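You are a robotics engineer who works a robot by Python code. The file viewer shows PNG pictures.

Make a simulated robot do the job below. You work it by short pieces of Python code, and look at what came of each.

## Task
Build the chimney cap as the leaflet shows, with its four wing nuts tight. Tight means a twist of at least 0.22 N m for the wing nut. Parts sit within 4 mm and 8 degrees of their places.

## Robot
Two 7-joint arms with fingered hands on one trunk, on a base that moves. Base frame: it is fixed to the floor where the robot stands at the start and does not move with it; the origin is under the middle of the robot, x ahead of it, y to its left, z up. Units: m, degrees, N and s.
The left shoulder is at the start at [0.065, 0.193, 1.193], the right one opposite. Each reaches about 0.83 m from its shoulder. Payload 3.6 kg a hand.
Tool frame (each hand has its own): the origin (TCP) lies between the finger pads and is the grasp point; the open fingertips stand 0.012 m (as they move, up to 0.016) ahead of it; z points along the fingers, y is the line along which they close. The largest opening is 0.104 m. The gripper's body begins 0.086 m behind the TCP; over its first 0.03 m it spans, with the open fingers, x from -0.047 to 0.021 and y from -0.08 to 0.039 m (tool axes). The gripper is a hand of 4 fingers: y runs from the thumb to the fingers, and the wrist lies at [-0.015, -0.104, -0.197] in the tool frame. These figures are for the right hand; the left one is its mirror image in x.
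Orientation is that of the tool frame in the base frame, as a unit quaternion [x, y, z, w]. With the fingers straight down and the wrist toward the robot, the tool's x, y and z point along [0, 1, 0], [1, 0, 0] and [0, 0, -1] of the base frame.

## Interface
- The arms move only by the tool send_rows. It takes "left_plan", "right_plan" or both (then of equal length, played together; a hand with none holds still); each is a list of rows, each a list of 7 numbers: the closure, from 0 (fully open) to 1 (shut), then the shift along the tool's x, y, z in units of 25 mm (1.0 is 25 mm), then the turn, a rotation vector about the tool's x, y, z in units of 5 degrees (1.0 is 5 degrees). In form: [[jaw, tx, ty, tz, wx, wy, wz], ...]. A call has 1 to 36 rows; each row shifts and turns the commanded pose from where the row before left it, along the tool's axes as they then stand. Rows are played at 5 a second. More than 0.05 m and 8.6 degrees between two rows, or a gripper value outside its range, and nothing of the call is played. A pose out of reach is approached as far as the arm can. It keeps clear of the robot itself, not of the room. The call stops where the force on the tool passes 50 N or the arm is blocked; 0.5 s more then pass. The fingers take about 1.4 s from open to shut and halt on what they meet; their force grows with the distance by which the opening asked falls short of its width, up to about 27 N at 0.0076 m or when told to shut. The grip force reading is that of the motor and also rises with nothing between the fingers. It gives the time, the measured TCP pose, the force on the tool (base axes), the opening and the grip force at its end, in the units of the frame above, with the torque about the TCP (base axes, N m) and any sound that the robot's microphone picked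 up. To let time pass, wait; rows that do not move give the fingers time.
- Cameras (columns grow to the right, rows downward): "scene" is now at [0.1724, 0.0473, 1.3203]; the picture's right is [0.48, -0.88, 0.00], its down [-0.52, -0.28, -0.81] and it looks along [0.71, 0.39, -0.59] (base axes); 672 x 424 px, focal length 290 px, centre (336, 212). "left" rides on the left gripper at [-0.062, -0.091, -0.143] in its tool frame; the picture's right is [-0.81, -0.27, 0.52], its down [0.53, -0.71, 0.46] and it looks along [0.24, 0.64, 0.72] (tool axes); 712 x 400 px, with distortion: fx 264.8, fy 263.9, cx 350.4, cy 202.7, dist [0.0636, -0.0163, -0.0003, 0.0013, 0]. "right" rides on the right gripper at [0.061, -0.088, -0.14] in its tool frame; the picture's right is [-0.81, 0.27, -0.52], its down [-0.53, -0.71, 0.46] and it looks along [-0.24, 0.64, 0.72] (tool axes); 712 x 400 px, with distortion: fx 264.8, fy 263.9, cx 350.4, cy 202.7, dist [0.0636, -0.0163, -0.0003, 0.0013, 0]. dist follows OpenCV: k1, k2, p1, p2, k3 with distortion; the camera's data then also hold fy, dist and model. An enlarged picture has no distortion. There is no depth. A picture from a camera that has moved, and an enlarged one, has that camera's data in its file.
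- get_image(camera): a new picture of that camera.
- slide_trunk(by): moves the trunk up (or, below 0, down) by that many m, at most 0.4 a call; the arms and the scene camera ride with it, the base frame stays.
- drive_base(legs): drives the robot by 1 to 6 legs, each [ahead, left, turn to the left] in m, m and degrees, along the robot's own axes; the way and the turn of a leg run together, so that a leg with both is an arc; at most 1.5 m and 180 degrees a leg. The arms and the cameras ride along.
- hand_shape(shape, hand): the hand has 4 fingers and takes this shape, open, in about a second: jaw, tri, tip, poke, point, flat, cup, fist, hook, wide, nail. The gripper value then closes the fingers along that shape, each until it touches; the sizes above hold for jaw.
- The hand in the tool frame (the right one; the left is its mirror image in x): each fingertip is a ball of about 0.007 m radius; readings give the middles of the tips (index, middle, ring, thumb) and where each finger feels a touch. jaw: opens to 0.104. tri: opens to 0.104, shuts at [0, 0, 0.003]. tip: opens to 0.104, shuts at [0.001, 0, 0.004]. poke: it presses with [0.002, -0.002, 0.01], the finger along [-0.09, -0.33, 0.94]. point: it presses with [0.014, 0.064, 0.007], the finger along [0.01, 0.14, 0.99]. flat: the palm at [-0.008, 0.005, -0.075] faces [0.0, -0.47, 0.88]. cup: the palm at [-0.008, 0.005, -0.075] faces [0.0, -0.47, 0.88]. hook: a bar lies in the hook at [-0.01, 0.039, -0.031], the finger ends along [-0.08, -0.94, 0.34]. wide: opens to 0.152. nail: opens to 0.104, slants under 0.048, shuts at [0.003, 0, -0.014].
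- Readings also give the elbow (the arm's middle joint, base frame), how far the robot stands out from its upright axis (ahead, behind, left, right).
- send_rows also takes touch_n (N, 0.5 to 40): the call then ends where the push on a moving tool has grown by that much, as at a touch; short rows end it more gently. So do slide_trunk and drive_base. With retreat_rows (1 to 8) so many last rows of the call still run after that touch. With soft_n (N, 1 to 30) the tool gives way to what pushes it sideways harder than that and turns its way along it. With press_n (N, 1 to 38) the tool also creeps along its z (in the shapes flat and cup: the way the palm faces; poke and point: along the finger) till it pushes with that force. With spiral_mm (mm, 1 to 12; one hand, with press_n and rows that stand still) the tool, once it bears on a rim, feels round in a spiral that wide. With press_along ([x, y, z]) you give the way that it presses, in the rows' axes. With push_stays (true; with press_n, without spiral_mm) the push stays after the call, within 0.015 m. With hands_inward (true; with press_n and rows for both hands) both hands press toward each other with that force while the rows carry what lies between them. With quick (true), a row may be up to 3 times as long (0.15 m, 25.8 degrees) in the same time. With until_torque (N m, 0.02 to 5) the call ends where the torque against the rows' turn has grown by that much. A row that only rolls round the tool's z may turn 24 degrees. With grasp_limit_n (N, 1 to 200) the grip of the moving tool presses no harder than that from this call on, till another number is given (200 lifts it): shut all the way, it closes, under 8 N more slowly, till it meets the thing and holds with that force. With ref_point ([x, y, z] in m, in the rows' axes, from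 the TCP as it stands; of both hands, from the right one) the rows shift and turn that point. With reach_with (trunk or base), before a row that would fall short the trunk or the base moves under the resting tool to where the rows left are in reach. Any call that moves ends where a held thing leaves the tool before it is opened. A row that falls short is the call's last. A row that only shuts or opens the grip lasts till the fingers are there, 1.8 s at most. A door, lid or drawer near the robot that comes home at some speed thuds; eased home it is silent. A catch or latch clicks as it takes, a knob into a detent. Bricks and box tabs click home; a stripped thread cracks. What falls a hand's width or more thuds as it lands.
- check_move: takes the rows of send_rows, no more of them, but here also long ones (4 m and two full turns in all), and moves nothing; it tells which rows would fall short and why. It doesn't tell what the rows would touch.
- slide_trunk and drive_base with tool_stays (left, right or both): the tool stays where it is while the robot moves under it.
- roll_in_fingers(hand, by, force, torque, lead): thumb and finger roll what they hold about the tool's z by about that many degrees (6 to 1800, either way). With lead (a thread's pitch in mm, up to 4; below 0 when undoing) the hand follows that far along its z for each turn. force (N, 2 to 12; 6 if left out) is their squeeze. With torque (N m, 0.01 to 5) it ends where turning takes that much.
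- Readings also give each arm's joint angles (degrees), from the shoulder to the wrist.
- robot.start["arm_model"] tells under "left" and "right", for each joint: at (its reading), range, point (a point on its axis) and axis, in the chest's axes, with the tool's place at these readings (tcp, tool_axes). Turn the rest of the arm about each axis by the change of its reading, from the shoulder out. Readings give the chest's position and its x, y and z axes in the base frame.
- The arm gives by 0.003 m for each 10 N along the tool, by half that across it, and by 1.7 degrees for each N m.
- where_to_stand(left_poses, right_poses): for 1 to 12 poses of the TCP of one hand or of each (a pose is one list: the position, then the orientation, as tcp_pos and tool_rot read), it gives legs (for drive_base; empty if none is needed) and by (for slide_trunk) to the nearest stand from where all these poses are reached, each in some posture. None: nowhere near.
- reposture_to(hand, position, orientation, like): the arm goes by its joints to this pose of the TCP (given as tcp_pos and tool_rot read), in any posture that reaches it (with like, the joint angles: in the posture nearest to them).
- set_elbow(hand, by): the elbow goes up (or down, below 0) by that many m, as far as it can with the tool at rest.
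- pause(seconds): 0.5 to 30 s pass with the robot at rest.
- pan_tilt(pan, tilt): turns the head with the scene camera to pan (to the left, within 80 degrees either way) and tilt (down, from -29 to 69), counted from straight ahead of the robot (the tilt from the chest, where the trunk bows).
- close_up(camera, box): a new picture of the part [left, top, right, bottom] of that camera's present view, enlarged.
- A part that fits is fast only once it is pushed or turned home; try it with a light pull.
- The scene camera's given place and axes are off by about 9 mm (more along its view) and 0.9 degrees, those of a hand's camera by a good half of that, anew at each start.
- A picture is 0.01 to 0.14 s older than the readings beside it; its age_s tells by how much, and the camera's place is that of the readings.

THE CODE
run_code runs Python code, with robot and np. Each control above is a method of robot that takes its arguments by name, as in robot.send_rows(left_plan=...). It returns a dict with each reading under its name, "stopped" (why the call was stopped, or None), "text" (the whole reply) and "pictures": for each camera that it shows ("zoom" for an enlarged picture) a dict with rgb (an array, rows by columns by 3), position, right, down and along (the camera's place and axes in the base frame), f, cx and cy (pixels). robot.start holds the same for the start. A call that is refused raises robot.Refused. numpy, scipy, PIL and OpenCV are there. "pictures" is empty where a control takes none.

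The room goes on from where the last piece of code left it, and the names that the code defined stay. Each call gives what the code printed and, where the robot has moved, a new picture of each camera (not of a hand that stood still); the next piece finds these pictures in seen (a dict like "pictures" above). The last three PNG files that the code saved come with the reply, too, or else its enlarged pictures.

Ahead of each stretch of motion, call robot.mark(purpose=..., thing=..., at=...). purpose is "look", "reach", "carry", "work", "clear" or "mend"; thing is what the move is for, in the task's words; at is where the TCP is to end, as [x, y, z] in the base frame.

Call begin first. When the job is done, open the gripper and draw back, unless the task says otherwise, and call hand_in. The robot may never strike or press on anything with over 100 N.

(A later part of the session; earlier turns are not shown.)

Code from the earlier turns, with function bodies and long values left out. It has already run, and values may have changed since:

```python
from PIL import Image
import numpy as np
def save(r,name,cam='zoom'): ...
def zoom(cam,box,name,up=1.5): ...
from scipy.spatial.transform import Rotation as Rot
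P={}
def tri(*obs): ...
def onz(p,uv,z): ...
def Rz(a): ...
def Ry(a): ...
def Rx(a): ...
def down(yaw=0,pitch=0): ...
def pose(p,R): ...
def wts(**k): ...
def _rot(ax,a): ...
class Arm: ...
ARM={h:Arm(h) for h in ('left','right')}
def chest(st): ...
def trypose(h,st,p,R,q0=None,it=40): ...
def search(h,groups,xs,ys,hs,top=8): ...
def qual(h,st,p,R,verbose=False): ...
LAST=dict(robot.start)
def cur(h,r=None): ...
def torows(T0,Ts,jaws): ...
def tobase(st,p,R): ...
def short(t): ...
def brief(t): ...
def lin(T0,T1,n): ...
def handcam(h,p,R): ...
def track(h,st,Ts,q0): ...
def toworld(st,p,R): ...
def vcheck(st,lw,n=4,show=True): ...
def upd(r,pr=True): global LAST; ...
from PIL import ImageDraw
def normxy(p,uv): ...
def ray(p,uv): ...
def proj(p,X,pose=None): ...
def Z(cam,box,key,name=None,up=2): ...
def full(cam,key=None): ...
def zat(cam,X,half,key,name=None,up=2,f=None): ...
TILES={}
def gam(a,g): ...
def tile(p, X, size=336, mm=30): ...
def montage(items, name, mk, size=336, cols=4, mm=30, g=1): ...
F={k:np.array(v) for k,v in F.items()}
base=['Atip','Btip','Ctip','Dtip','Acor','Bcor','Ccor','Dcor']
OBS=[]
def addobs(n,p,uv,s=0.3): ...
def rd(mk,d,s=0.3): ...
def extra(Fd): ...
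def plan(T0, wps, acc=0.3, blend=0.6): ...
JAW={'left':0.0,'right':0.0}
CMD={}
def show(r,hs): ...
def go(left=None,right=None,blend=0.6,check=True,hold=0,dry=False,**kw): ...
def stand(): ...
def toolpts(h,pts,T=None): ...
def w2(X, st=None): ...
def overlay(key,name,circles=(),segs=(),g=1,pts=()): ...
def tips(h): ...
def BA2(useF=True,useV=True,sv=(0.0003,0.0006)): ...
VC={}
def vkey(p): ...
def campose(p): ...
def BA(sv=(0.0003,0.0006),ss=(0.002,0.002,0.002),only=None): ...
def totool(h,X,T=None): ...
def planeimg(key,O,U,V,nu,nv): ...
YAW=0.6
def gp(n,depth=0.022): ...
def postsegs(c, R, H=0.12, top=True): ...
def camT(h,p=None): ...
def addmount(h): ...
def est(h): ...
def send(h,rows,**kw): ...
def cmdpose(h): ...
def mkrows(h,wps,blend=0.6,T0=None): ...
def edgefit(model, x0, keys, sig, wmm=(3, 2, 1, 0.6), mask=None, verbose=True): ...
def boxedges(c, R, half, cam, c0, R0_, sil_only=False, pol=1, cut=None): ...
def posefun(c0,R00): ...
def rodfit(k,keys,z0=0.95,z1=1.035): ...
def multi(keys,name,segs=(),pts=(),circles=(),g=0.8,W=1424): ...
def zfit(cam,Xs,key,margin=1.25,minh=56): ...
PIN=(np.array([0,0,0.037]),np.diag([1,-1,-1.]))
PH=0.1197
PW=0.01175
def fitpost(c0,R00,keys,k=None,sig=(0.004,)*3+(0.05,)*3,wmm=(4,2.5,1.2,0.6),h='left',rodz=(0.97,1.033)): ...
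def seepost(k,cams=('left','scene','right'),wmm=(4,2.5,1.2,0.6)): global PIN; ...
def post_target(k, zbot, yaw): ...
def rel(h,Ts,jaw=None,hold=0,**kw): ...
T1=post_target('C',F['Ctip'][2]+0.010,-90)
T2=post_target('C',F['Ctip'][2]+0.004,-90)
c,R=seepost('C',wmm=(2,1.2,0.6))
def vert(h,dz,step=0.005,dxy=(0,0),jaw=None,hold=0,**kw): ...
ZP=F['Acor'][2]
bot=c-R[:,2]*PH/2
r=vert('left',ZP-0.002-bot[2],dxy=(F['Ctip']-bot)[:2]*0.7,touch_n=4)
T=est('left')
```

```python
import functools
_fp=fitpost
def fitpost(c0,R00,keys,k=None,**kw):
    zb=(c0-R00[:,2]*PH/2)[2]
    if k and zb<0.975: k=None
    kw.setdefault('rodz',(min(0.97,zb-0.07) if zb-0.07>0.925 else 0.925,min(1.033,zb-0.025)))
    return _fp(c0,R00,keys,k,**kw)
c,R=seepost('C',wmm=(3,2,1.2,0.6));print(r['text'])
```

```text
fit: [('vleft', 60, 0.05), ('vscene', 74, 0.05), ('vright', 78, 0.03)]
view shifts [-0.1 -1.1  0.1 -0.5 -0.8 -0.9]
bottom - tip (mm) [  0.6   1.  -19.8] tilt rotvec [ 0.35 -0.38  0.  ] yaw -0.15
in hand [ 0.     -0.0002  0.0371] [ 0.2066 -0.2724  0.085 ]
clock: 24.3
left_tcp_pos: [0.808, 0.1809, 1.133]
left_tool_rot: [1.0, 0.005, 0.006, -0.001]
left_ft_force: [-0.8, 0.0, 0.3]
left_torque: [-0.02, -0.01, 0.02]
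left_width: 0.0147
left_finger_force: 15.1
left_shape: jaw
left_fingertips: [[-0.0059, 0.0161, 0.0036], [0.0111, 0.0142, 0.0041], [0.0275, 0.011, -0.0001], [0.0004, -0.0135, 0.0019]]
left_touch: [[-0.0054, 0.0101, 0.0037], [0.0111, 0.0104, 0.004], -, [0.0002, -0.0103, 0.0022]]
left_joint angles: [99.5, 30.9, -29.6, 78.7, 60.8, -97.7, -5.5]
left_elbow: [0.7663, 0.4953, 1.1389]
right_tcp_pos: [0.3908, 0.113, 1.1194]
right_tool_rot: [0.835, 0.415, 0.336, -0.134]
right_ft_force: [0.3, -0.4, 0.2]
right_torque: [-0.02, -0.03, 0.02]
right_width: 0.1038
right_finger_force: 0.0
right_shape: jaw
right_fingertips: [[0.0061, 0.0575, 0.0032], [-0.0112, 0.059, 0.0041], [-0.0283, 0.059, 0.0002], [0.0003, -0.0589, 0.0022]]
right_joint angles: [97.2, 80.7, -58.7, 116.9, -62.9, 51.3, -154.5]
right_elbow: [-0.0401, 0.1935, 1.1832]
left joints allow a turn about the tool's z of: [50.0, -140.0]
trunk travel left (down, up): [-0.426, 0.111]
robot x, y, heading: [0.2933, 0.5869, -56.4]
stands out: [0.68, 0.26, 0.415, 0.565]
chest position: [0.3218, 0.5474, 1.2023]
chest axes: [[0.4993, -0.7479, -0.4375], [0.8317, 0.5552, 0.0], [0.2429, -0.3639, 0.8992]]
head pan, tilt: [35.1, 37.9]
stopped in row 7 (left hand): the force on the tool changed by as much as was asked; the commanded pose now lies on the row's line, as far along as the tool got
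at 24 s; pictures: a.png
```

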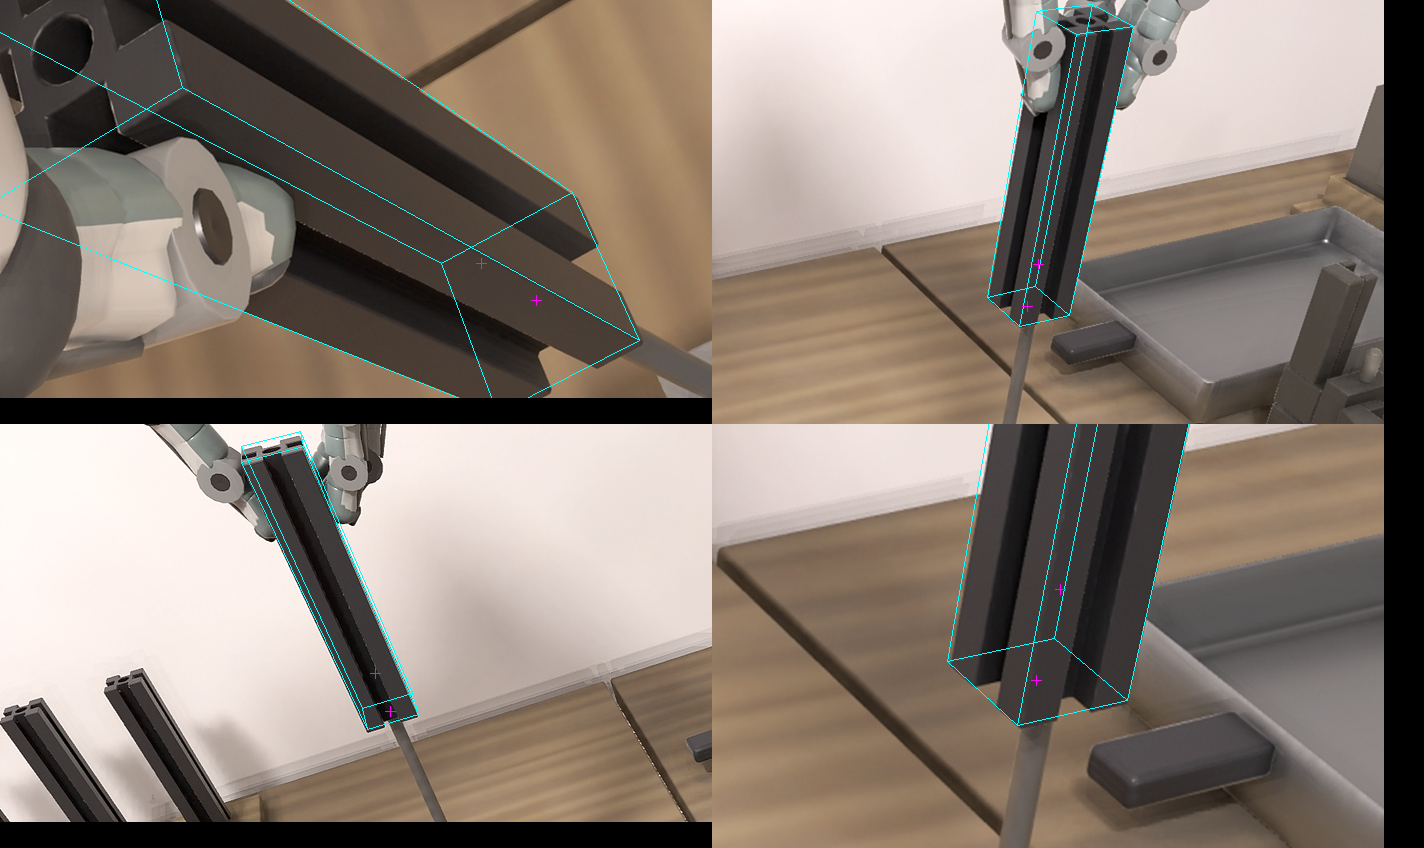

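```python
bot=c-R[:,2]*PH/2
T1=post_target('C',bot[2]+0.0005,-90);T2=post_target('C',ZP-0.002,-90)
Ts=[T1,post_target('C',bot[2]-0.002,-90)];Ts+=lin(Ts[-1],T2,25)
r=rel('left',Ts,touch_n=5)
T=est('left');print('post bottom z',(T[0]+T[1]@PIN[0])[2]-PH/2,ZP)
zat('scene',np.r_[F['Ctip'][:2],0.93],40,'t','a.png');zat('right',np.r_[F['Ctip'][:2],0.98],70,'t','b.png');
```

```text
left: p [0.807  0.1805 1.013 ] w 0.0149 grip 14.9 F [-0.9, -0.5, 0.6] tq [0.0, 0.02, 0.04] q [82.9, 33.5, -29.0, 84.5, 57.9, -85.8, -7.2] | err mm [-1.   0.2  3.9] deg [ 0.09  0.27 -0.11]
t 30.6 stopped: stopped in row 27 (left hand): the force on the tool changed by as much as was asked; the commanded pose now lies on the row's line, as far along as the tool got ['left_touch: [[-0.0058, 0.0097, 0.0039], [0.011, 0.0101, 0.0028], -, [-0.0005, -0.0101, 0.0024]]', "left joints allow a turn about the tool's z of: [70.0, -80.0]", "stopped in row 27 (left hand): the force on the tool changed by as much as was asked; the commanded pose now lies on the row's line, as far along as the tool got"]
post bottom z 0.9158413113136387 0.9141772864185078
at 31 s; pictures: scene, left, a.png, b.png
```

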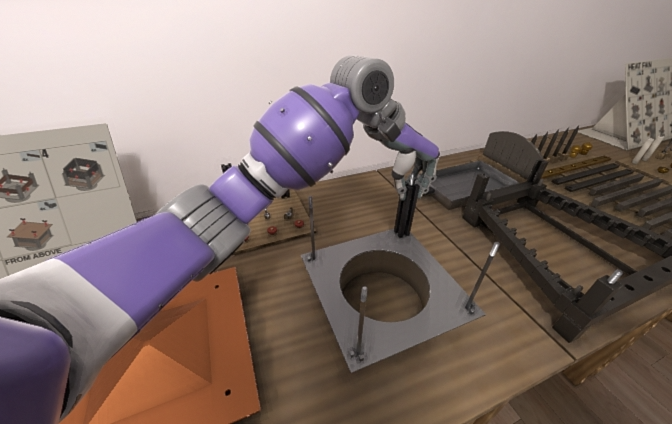

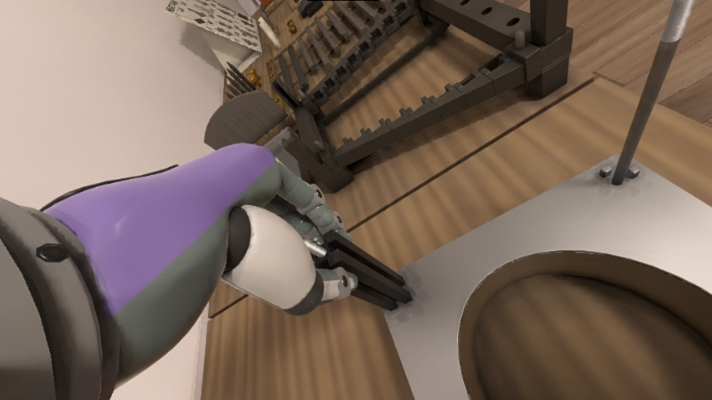

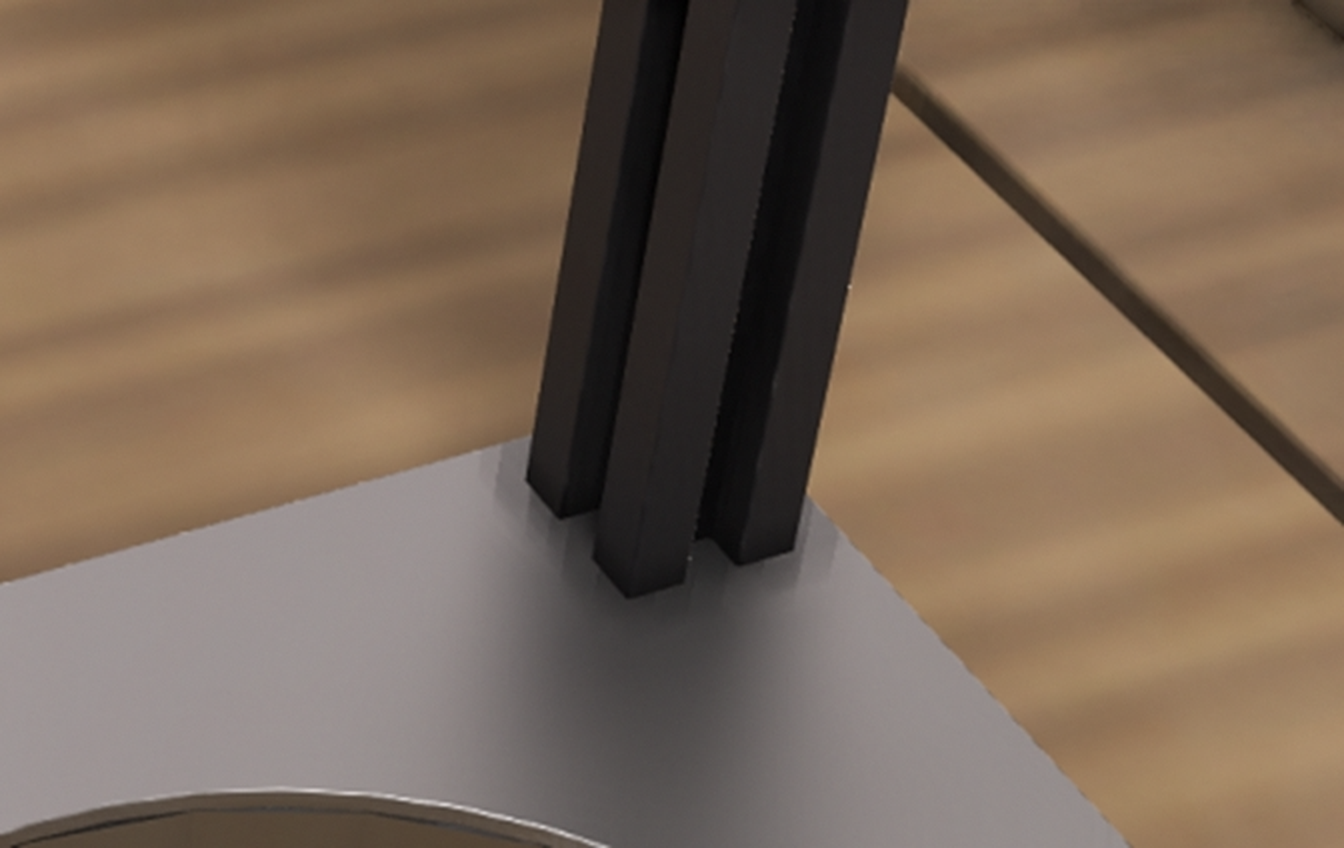

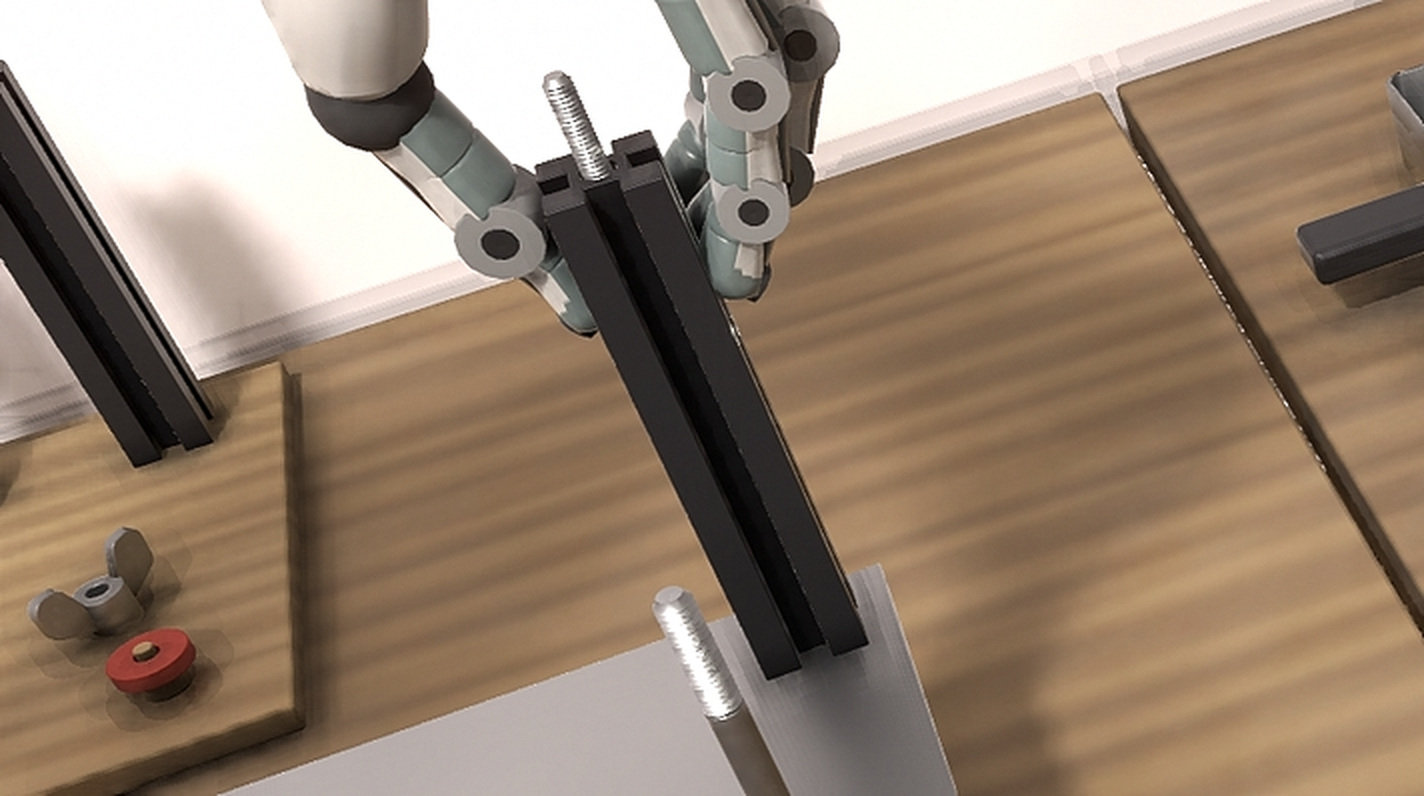

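```python
c,R=seepost('C',wmm=(3,2,1.2,0.6));print('bottom above plate mm',(c[2]-PH/2-ZP)*1000)
def mkrows(h,wps,blend=0.6,T0=None):
    if T0 is None: T0=est(h)
    Ts,u=plan(T0,wps,blend=blend);js=[JAW[h]]
    for w in wps: js.append(w[3] if len(w)>3 and w[3] is not None else js[-1])
    jw=np.interp(u,np.arange(len(js)),js);jw[-1]=js[-1]
    return torows(T0,Ts,jw),Ts
def go(left=None,right=None,blend=0.6,check=True,hold=0,dry=False,pre=None,post=None,**kw):
    pl={}
    for h,w in (('left',left),('right',right)):
        if w is not None:
            if pre: JAW0=JAW[h];JAW[h]=pre[-1]
            pl[h]=[[j,0,0,0,0,0,0] for j in (pre or [])]+mkrows(h,w,blend)[0]+[[j,0,0,0,0,0,0] for j in (post or [])]
            if pre: JAW[h]=JAW0
    n=max(len(v) for v in pl.values())+hold
    for h in pl: pl[h]+=[[pl[h][-1][0],0,0,0,0,0,0] for _ in range(n-len(pl[h]))]
    args={h+'_plan':v for h,v in pl.items()}
    assert n<=36,n
    if check or dry:
        t=robot.check_move(**args)['text']
        if dry or 'short' in t: print(n,'rows; NOT MOVED:',brief(t));return None
    r=upd(robot.send_rows(**args,**kw),False)
    for h,w in (('left',left),('right',right)):
        if w is not None: CMD[h]=(np.array(w[-1][0],float),w[-1][1]);JAW[h]=pl[h][-1][0];addmount(h)
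    show(r,pl);return r
def leave_and_reach(n,yaw_from):
    T=est('left');up=np.r_[T[0][:2],1.085];g=gp(n)
    robot.mark(purpose='clear',thing='post',at=up.tolist())
    r=go(left=[(up,T[1],0.5)],pre=[0.58],blend=0.4)
    if r is None or r['stopped']: return
    robot.mark(purpose='reach',thing='next post',at=g.tolist())
    r=go(left=[((up+g)/2*[1,1,0]+[0,0,1.10],down(YAW+yaw_from*0.4),0.85),(g+[0,0,0.06],down(YAW),0.7),(g,down(YAW),0.35)])
    print('est-g',((est('left')[0]-g)*1000).round(1))
    zat('left',F[n]-[0,0,0.04],90,'t');overlay('t','b.png',[(x,0.007) for x in tips('left')],postsegs(F[n],Rz(YAW),PH),g=0.8)
if abs(c[2]-PH/2-ZP)<0.003: leave_and_reach('p2',-90)
```

```text
fit: [('vleft', 23, 0.03), ('vscene', 52, 0.02), ('vright', 54, 0.03)]
view shifts [ 0.7 -1.6 -0.1  0.3 -0.1 -0. ]
bottom - tip (mm) [  -0.5    0.1 -140.5] tilt rotvec [-0.22 -0.03  0.  ] yaw -0.32
in hand [ 0.0003 -0.0016  0.0374] [-0.1306  0.0415  0.2886]
bottom above plate mm 1.357775938430339
left: p [0.8085 0.1814 1.0852] w 0.045 grip 0.0 F [0.9, 0.2, 0.1] tq [0.01, 0.0, 0.0] q [92.2, 32.2, -28.5, 82.1, 59.9, -93.5, -5.9] | err mm [1.1 2.2 0.2] deg [ 0.09 -0.02  0.  ]
t 33.2 stopped: None ["left joints allow a turn about the tool's z of: [60.0, -140.0]"]
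left: p [1.1095 0.4886 0.9559] w 0.045 grip 0.1 F [-0.6, 0.8, 0.9] tq [-0.02, 0.03, 0.01] q [66.2, 59.3, -13.7, 68.4, 30.5, -79.5, 43.1] | err mm [-0.4  0.7 -1.8] deg [-0.4  -0.25 -0.11]
t 37.8 stopped: None ["left joints allow a turn about the tool's z of: [70.0, -60.0]"]
est-g [-0.7 -0.  -1.2]
at 38 s; pictures: scene, left, a.png, b.png
```

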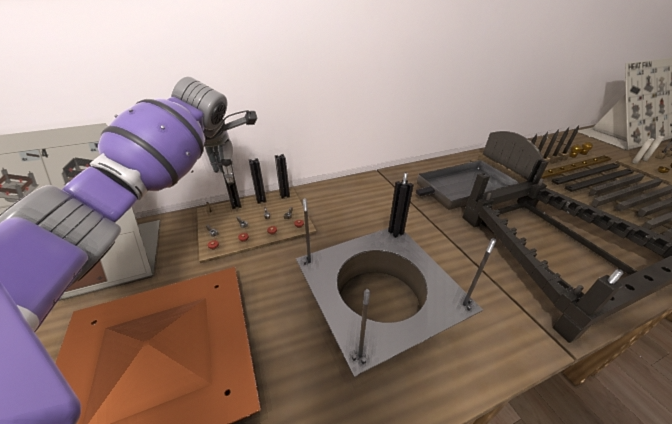

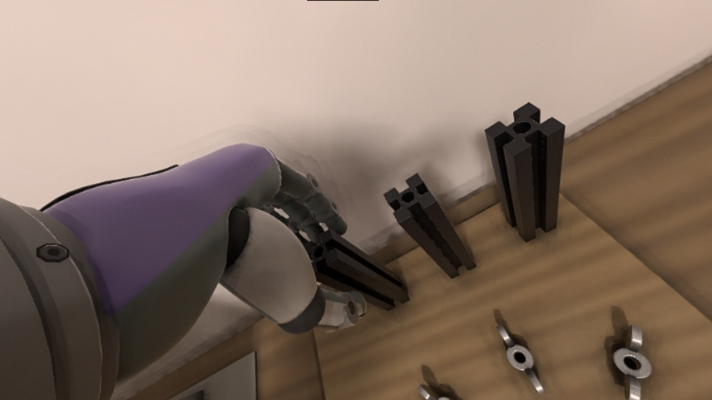

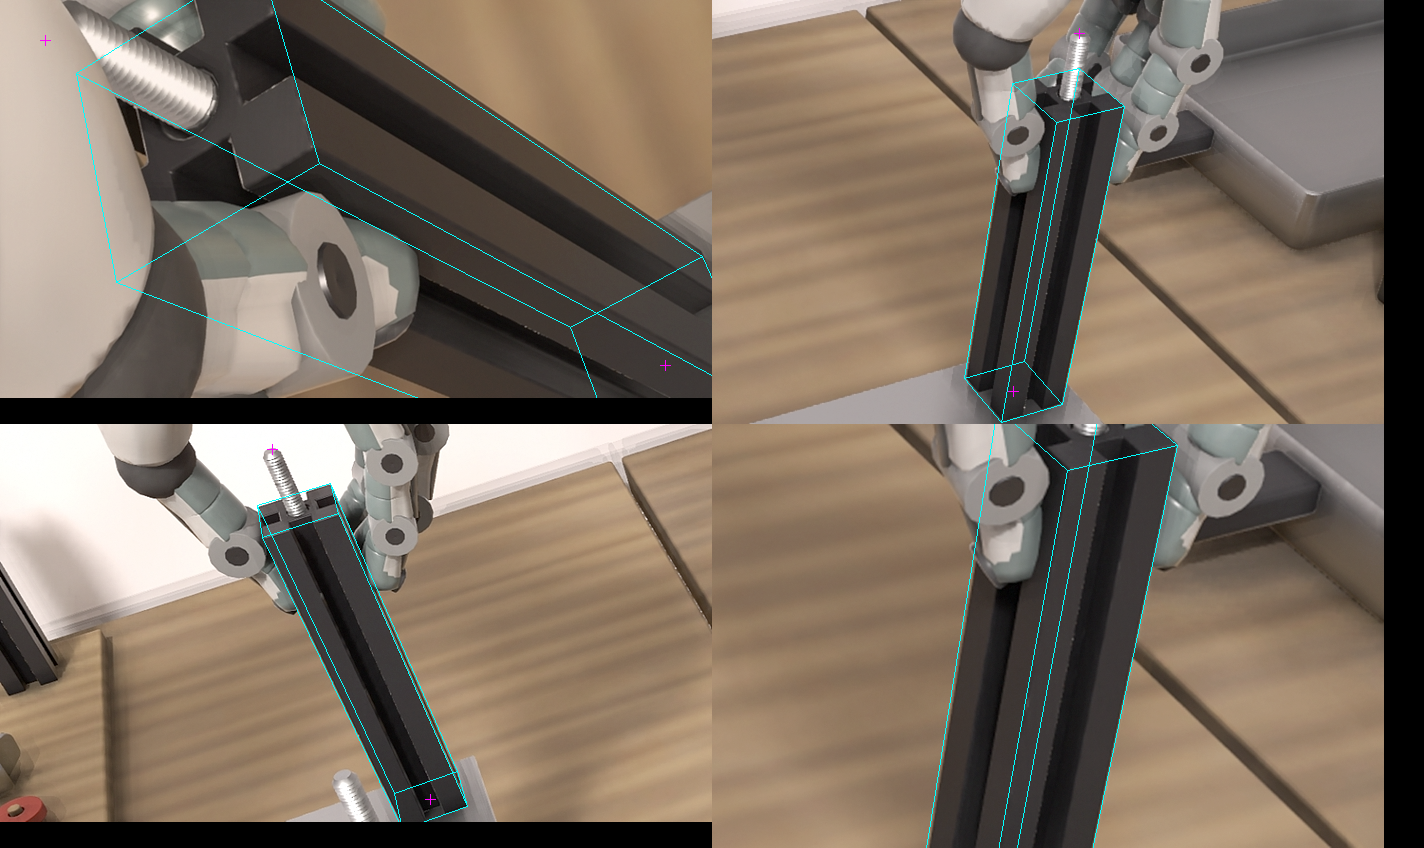

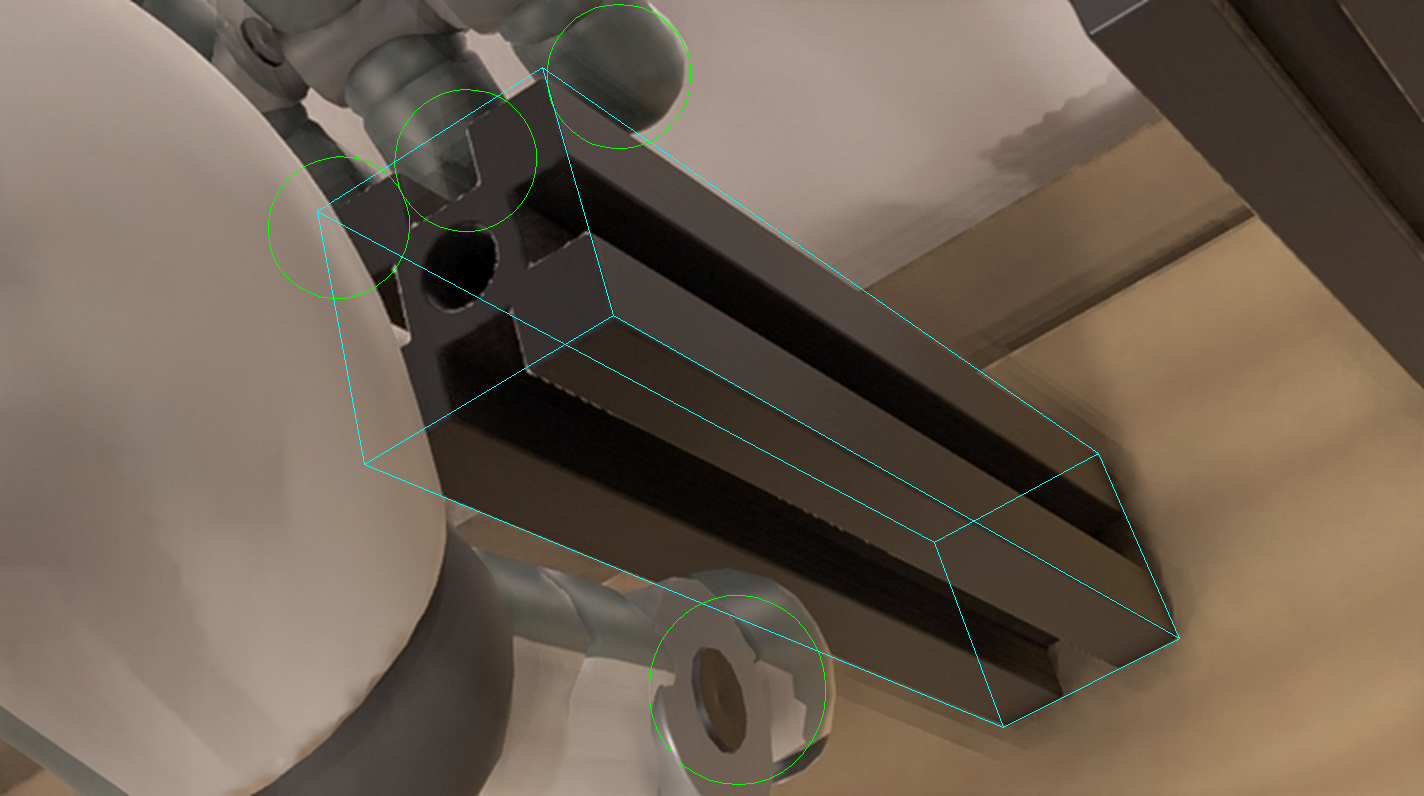

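```python
import os,glob
fs=sorted(glob.glob('*_scene.png'),key=os.path.getmtime);print(fs[-12:])
OLD={k:F[k].copy() for k in base}
montage([(n,'scene') for n in ['Atip','Btip','Ctip','Dtip']]+[(n,'right') for n in ['Atip','Btip','Ctip','Dtip']],'b.png','m1',mm=60)
sel=fs[-10:]
im=Image.new('RGB',(1400,640))
for i,f in enumerate(sel):
    a=Image.open(f).crop((280,130,540,400)).resize((280,290));im.paste(a,((i%5)*280,(i//5)*320));ImageDraw.Draw(im).text(((i%5)*280+3,(i//5)*320+295),f)
im.save('a.png');print(LAST['left_elbow'])
```

```text
[]
[0.7849, 0.6808, 1.0847]
at 38 s; pictures: b.png, a.png
```

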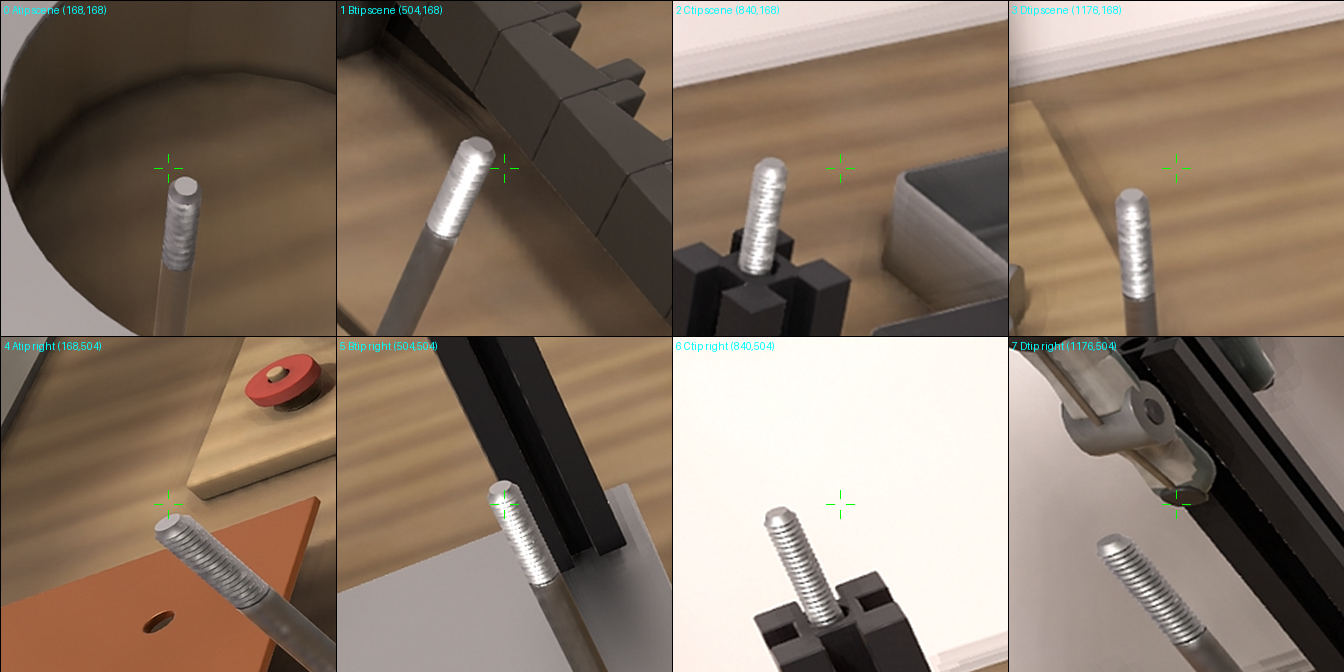

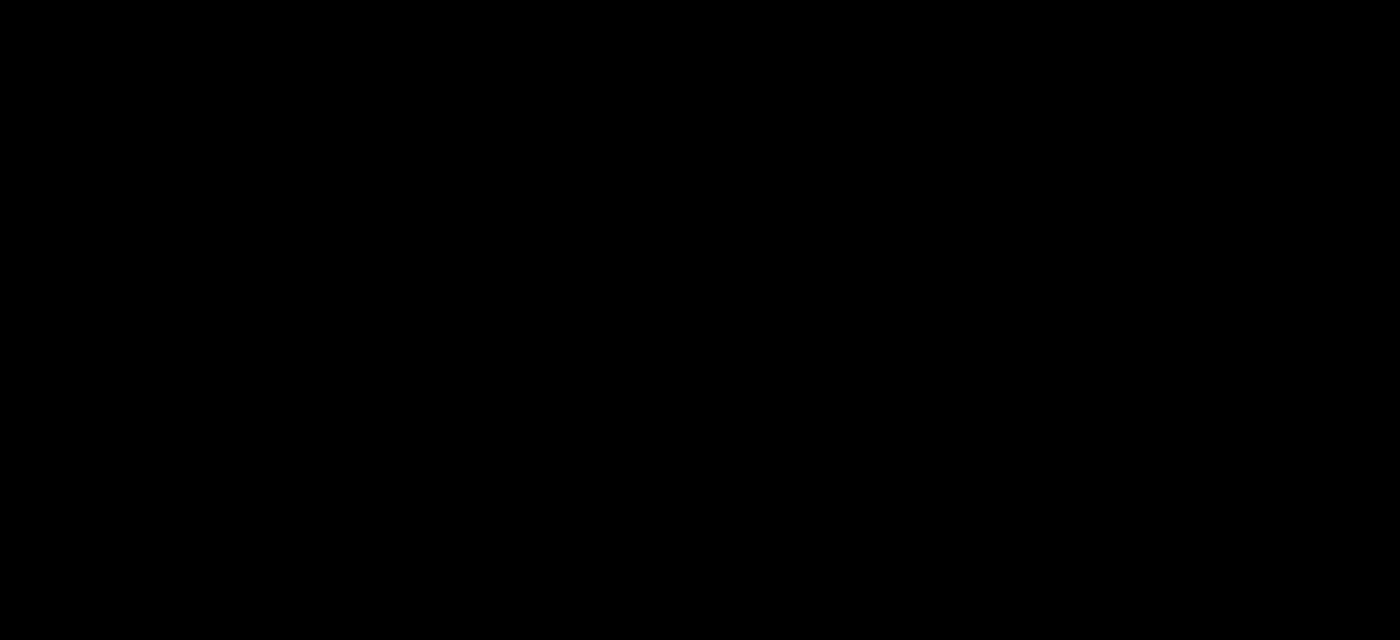

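```python
uv={0:(185,186),1:(478,146),2:(772,164),3:(1131,195),4:(168,524),5:(501,487),6:(777,512),7:(1110,542)}
NEW={}
for i,k in enumerate('ABCD'):
    X,e=tri((TILES['m1'][i][1],uv[i]),(TILES['m1'][i+4][1],uv[i+4]));NEW[k]=X;print(k,X,((X-OLD[k+'tip'])*1000).round(1),(e*1000).round(1))
ZT=np.mean([OLD[k+'tip'][2] for k in 'ABCD']);RS=np.mean([np.linalg.norm(OLD['ABCD'[i]+'tip']-OLD['ABCD'[i-1]+'tip']) for i in range(4)])/2
CS=np.mean([np.linalg.norm(OLD['ABCD'[i]+'cor']-OLD['ABCD'[i-1]+'cor']) for i in range(4)])/2;print(RS,CS,ZT,ZP)
SG={'A':(-1,1),'B':(-1,-1),'C':(1,-1),'D':(1,1)}
def bpt(b,x,y,z): return np.r_[np.array(b[:2])+Rz(b[2])[:2,:2]@[x,y],z]
def basefrom(D):
    c=np.mean([D[k][:2] for k in 'ABCD'],0);a=np.mean([np.degrees(np.angle(complex(*(D[k][:2]-c))/complex(*SG[k]))) for k in 'ABCD']);return np.r_[c,a]
B0=basefrom({k:OLD[k+'tip'] for k in 'ABCD'});BP=basefrom(NEW);print(B0,BP)
for o in range(len(OBS)):
    if OBS[o][0] in base: OBS[o]=('o'+OBS[o][0],)+OBS[o][1:]
for k in base: F['o'+k]=OLD[k].copy()
_ex=extra
def extra(Fd): return _ex({k[1:]:v for k,v in Fd.items() if k[0]=='o'})
def setbase(b):
    global BP,BYAW
    BP=np.array(b);BYAW=b[2]
    for k in 'ABCD': F[k+'tip']=bpt(b,*(RS*np.array(SG[k])),ZT);F[k+'cor']=bpt(b,*(CS*np.array(SG[k])),ZP)
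setbase(BP)
DONE={'C'}
def seebase(cams=('scene','right'),wmm=(3,1.5,0.8),save='c.png'):
    b0=BP.copy();keys=[]
    for c in cams:
        zfit(c,[F[k+t] for k in 'ABCD' for t in ('tip','cor')],'b'+c,margin=1.06);keys.append('b'+c)
    def model(x,cam,xs):
        b=b0+[x[0],x[1],np.degrees(x[2])];E=[];ctr=bpt(b,0,0,ZP)
        for i in range(4):
            k0,k1='ABCD'[i],'ABCD'[i-1];A=bpt(b,*(CS*np.array(SG[k0])),ZP);B=bpt(b,*(CS*np.array(SG[k1])),ZP)
            out=(F[k0+'cor']+F[k1+'cor'])/2-bpt(b0,0,0,ZP)
            if out@(cam-F[k0+'cor'])<0 and not SIDES: E.append((A,B,ctr,0))
        for k in 'ABCD':
            a=bpt(b,*(RS*np.array(SG[k])),0);v=cam-a;n=np.array([-v[1],v[0],0]);n/=np.linalg.norm(n)
            if k in DONE: z0,z1=ZT-0.02,ZT-0.002
            else: z0,z1=ZP+0.01,ZT-0.002
            E+=[(a+[0,0,z0]+s*n*0.00295,a+[0,0,z1]+s*n*0.00295,a+[0,0,z0],0) for s in (-1,1)]
        return E
    x=edgefit(model,np.zeros(3),keys,np.array([0.005,0.005,0.05]),wmm)
    setbase(b0+[x[0],x[1],np.degrees(x[2])]);print('base',BP,'moved mm',(x[:2]*1000).round(1),'deg',np.degrees(x[2]).round(2))
    if save: montage([(k+'tip',c) for c in cams for k in 'ABCD'],save,'mb',mm=30,size=250)
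SIDES=False
seebase()
# what did the arm sweep on the way? replay the path with my model
q=np.radians([92.2,32.2,-28.5,82.1,59.9,-93.5,-5.9]);pc=np.array(LAST['chest position']);Rc=np.array(LAST['chest axes']).T
for qq in ([82.9,33.5,-29.0,84.5,57.9,-85.8,-7.2],[92.2,32.2,-28.5,82.1,59.9,-93.5,-5.9],[66.2,59.3,-13.7,68.4,30.5,-79.5,43.1]):
    x,R_,pts,_=ARM['left'].fk(np.radians(qq));print((pts[3:]@Rc.T+pc).round(3).tolist())
```

```text
A [0.6105 0.3676 1.0555] [-4.8 -1.  -0.5] [0.4 0.4]
B [0.6238 0.178  1.0558] [ 6.1 -0.1 -0.1] [0.1 0.1]
C [0.8133 0.1913 1.0561] [ 5.1 10.9  0.1] [0.2 0.2]
D [0.8003 0.381  1.0556] [-5.6 10.1 -0.4] [0.5 0.5]
0.09527904918113386 0.11508768219149043 1.0559511100989012 0.9141772864185078
[0.7118 0.2745 0.7057] [0.712  0.2795 3.9983]
fit: [('bscene', 311, 0.39), ('bright', 309, 0.24)]
base [0.7125 0.2795 4.0281] moved mm [0.6 0. ] deg 0.03
[[0.758, 0.529, 1.068], [0.795, 0.447, 1.103], [0.821, 0.284, 1.209], [0.822, 0.251, 1.165]]
[[0.764, 0.509, 1.107], [0.8, 0.433, 1.154], [0.821, 0.285, 1.281], [0.822, 0.252, 1.237]]
[[0.784, 0.679, 1.085], [0.867, 0.632, 1.097], [1.002, 0.502, 1.154], [1.036, 0.502, 1.111]]
at 38 s; pictures: c.png
```

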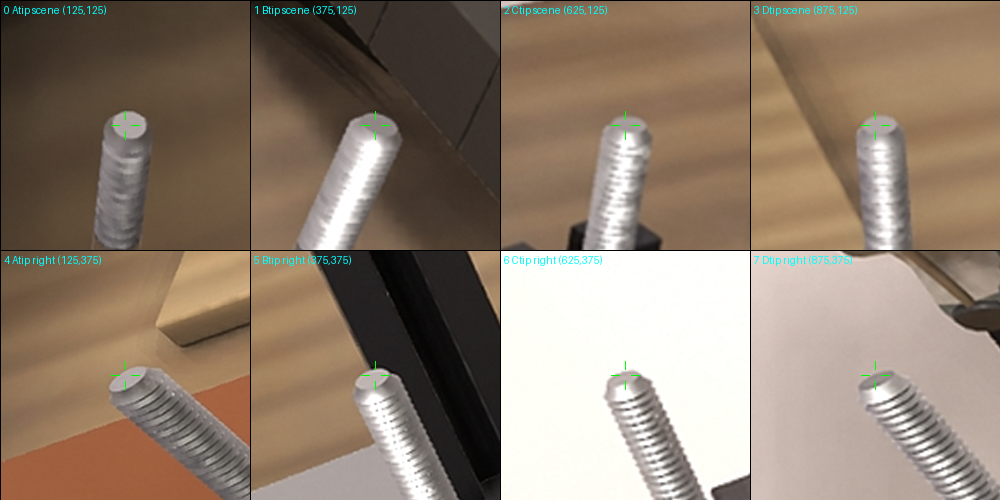

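```python
def armpts(h,q=None):
    q=np.radians(LAST[h+'_joint angles']) if q is None else q
    pc=np.array(LAST['chest position']);Rc=np.array(LAST['chest axes']).T
    x,R_,pts,ax=ARM[h].fk(q);return pts@Rc.T+pc,ax@Rc.T
def armspheres(h,q=None):
    p,ax=armpts(h,q);d=-ax[4] if (p[5]-p[4])@ax[4]<0 else ax[4]
    return [(p[3],0.055),(p[4],0.045),(p[4]+d*0.06,0.06),(p[4]+d*0.11,0.066),(p[5],0.05),(p[6],0.04),((p[2]+p[3])/2,0.06)]
Z('scene',[0,50,300,330],'t');overlay('t','a.png',armspheres('left'))
Z('right',[0,0,220,200],'t2');overlay('t2','b.png',armspheres('left'));
```

```text
at 38 s; pictures: a.png, b.png
```

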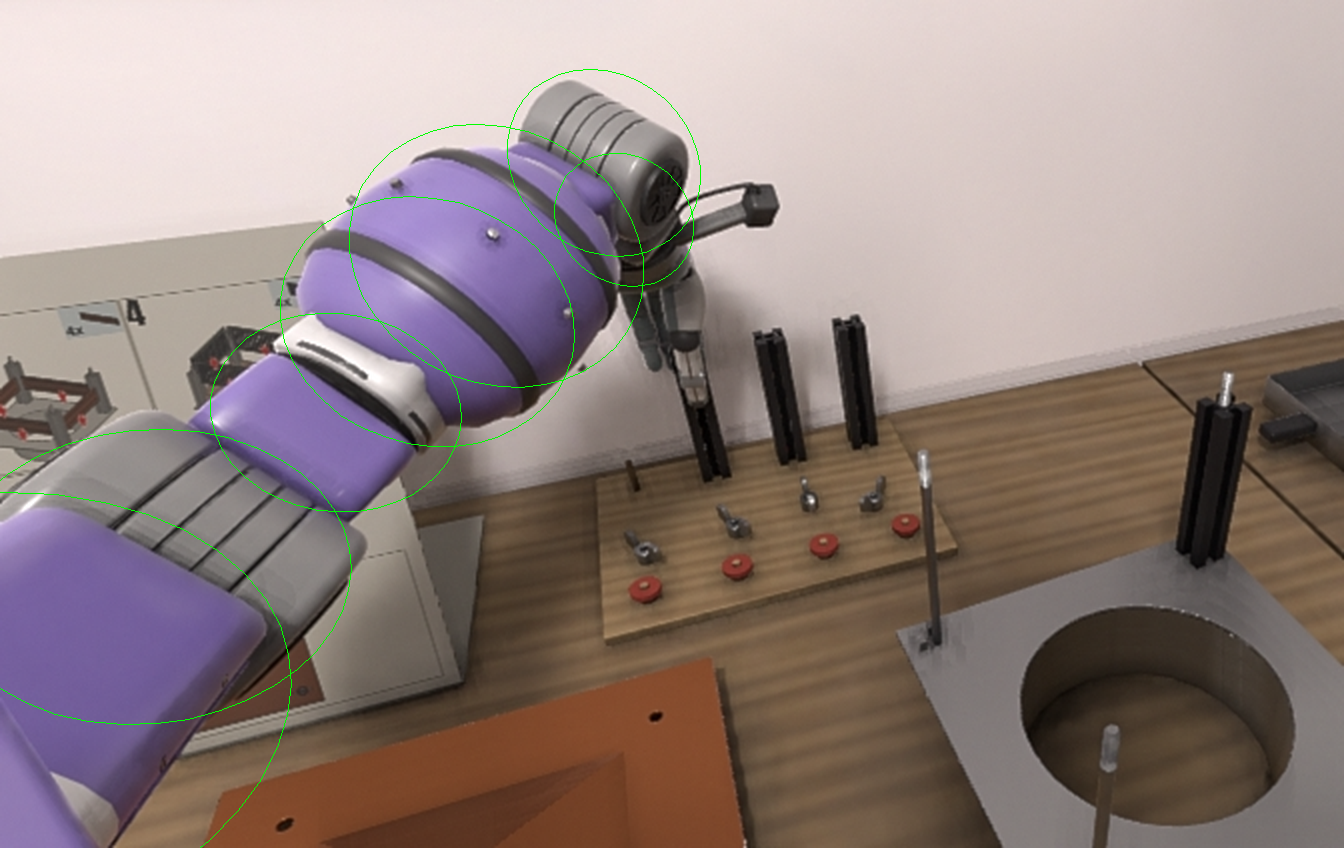

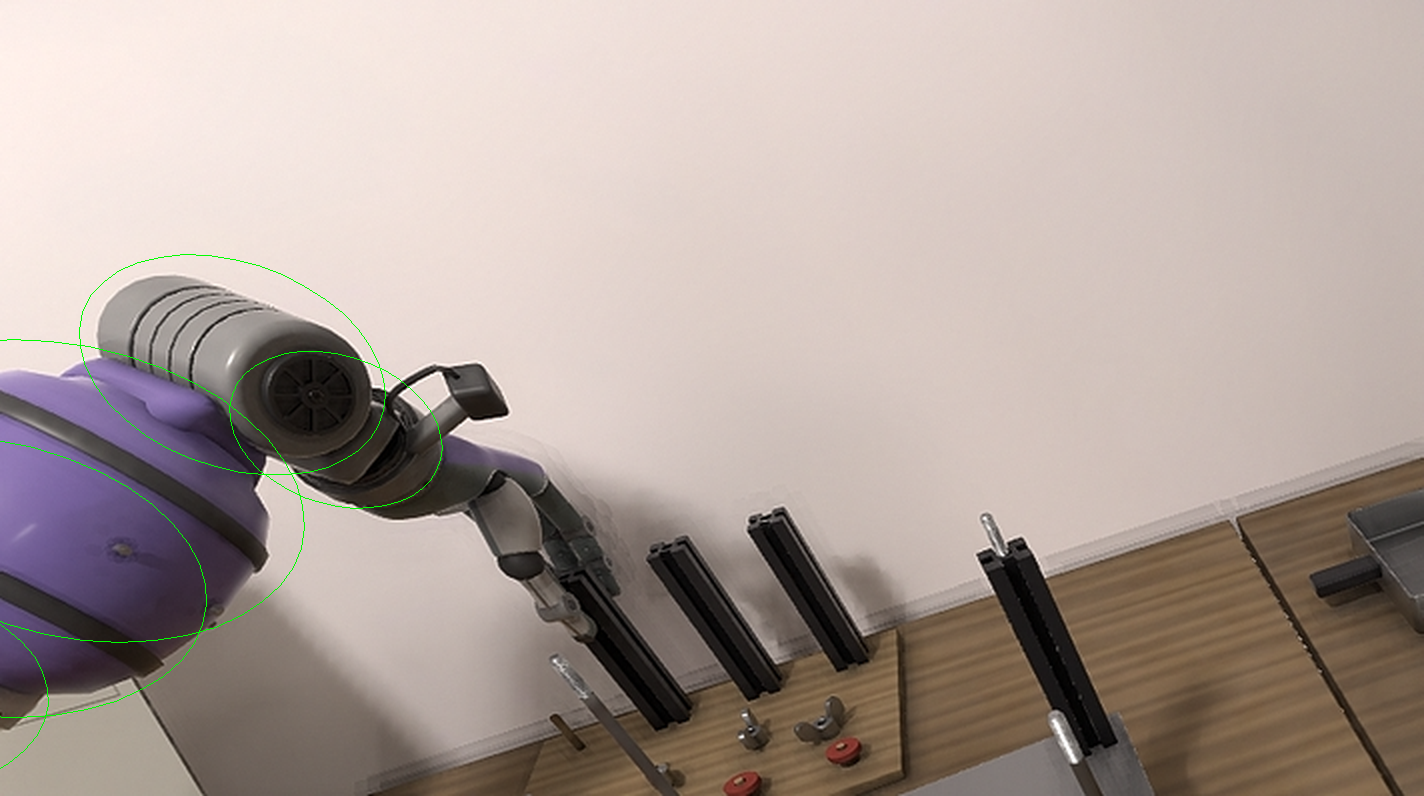

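```python
def post_target(k,zbot,yaw):
    Rp=down(BYAW+yaw)@np.diag([1,-1,-1.]);Rt=Rp@PIN[1].T;c=np.r_[F[k+'tip'][:2],zbot+PH/2];return c-Rt@PIN[0],Rt
def seepost(k,cams=('left','scene','right'),wmm=(4,2.5,1.2,0.6)):
    global PIN
    T=est('left');c0=w2(T[0]+T[1]@PIN[0]);R00=T[1]@PIN[1];tip=F[k+'tip']
    for c in cams: zfit(c,[c0+[0,0,0.06],c0-[0,0,0.06],tip,tip-[0,0,0.07]],'v'+c,margin=1.15)
    keys=['v'+c for c in cams]
    c,R=fitpost(c0,R00,keys,k,wmm=wmm);bot=c-R[:,2]*PH/2
    print('bottom - tip (mm)',((bot-tip)*1000).round(1),'tilt rotvec',np.degrees(np.cross([0,0,1],R[:,2])).round(2),'yaw',round((np.degrees(np.arctan2(R[1,0],R[0,0]))-BYAW+45)%90-45,2))
    PIN=(T[1].T@(c-w2(T[0])),T[1].T@R);print('in hand',PIN[0],np.degrees(Rot.from_matrix(PIN[1]@np.diag([1,-1,-1.])).as_rotvec()))
    zat('scene',bot,35,'vz')
    multi(keys+['vz'],'a.png',postsegs(c+R[:,2]*PH/2,R,PH),[tip,bot]);return c,R
def grip_and_carry(n,k,yaw,via):
    global PIN
    g=gp(n);T=est('left')
    robot.mark(purpose='reach',thing='post',at=g.tolist())
    rows=torows(T,[(g,down(YAW))],0.66) if np.linalg.norm((T[0]-g)[:2])>0.0012 else []
    r=send('left',rows+[[0.89,0,0,0,0,0,0]],grasp_limit_n=200)
    print(LAST['left_fingertips'])
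    if not(0.011<r['left_width']<0.024) or r['left_finger_force']<4: return
    T=est('left');PIN=(np.array([0,0,T[0][2]-(F[n][2]-PH/2)]),np.diag([1,-1,-1.]))
    hv,Rh=post_target(k,ZT+0.014,yaw)
    robot.mark(purpose='carry',thing='post',at=post_target(k,ZP,yaw)[0].tolist())
    d=(np.r_[via[:2],0]-hv*[1,1,0]);d/=np.linalg.norm(d)
    r=go(left=[(T[0]+[0,0,0.05],T[1],0.35),(via,down(YAW+yaw*0.25),0.7),(hv+d*0.03+[0,0,0.012],down(BYAW+yaw*0.95),0.75),(hv,Rh,0.3)],hold=1)
    if r: return seepost(k)
res=grip_and_carry('p2','B',-90,np.array([0.97,0.42,1.18]))
```

```text
left: p [1.1097 0.4886 0.9558] w 0.0187 grip 18.4 F [1.4, 0.6, 0.0] tq [-0.02, -0.01, 0.03] q [66.2, 59.3, -13.7, 68.4, 30.5, -79.5, 43.2] | err mm [-0.2  0.7 -1.9] deg [-0.4  -0.25  0.05]
t 38.9 stopped: None ['left_mean force: [0.23, -0.03, -0.13]', 'left_touch: [[-0.006, 0.0103, 0.0044], [0.0107, 0.0094, 0.0027], -, [-0.0001, -0.0115, 0.0009]]', 'right_mean force: [-0.16, 0.12, -0.06]', "left joints allow a turn about the tool's z of: [70.0, -60.0]"]
[[-0.0064, 0.0146, 0.0039], [0.0104, 0.0148, 0.0036], [0.0269, 0.0121, 0.0004], [0.0002, -0.0136, 0.0021]]
left: p [0.6254 0.175  1.1679] w 0.0144 grip 9.8 F [0.4, 0.5, -0.7] tq [-0.06, -0.06, 0.02] q [113.7, 29.6, -53.7, 102.1, 71.4, -96.1, 35.6] | err mm [ 1.2 -2.8  1.6] deg [0.33 0.36 0.33]
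t 44.5 stopped: None ['left_touch: [[-0.0042, 0.0081, 0.0048], [0.0111, 0.0083, 0.0045], -, [-0.0001, -0.013, 0.0023]]', "left joints allow a turn about the tool's z of: [110.0, -140.0]"]
fit: [('vleft', 76, 0.03), ('vscene', 72, 0.1), ('vright', 83, 0.11)]
view shifts [-0.7 -1.4  0.   0.6 -0.6  0.2]
bottom - tip (mm) [ 2.5 -0.8 13.8] tilt rotvec [-0.34 -0.49  0.  ] yaw 1.12
in hand [ 0.0014 -0.0014  0.0374] [-0.8794  0.7373 -0.8013]
at 45 s; pictures: scene, left, a.png
```

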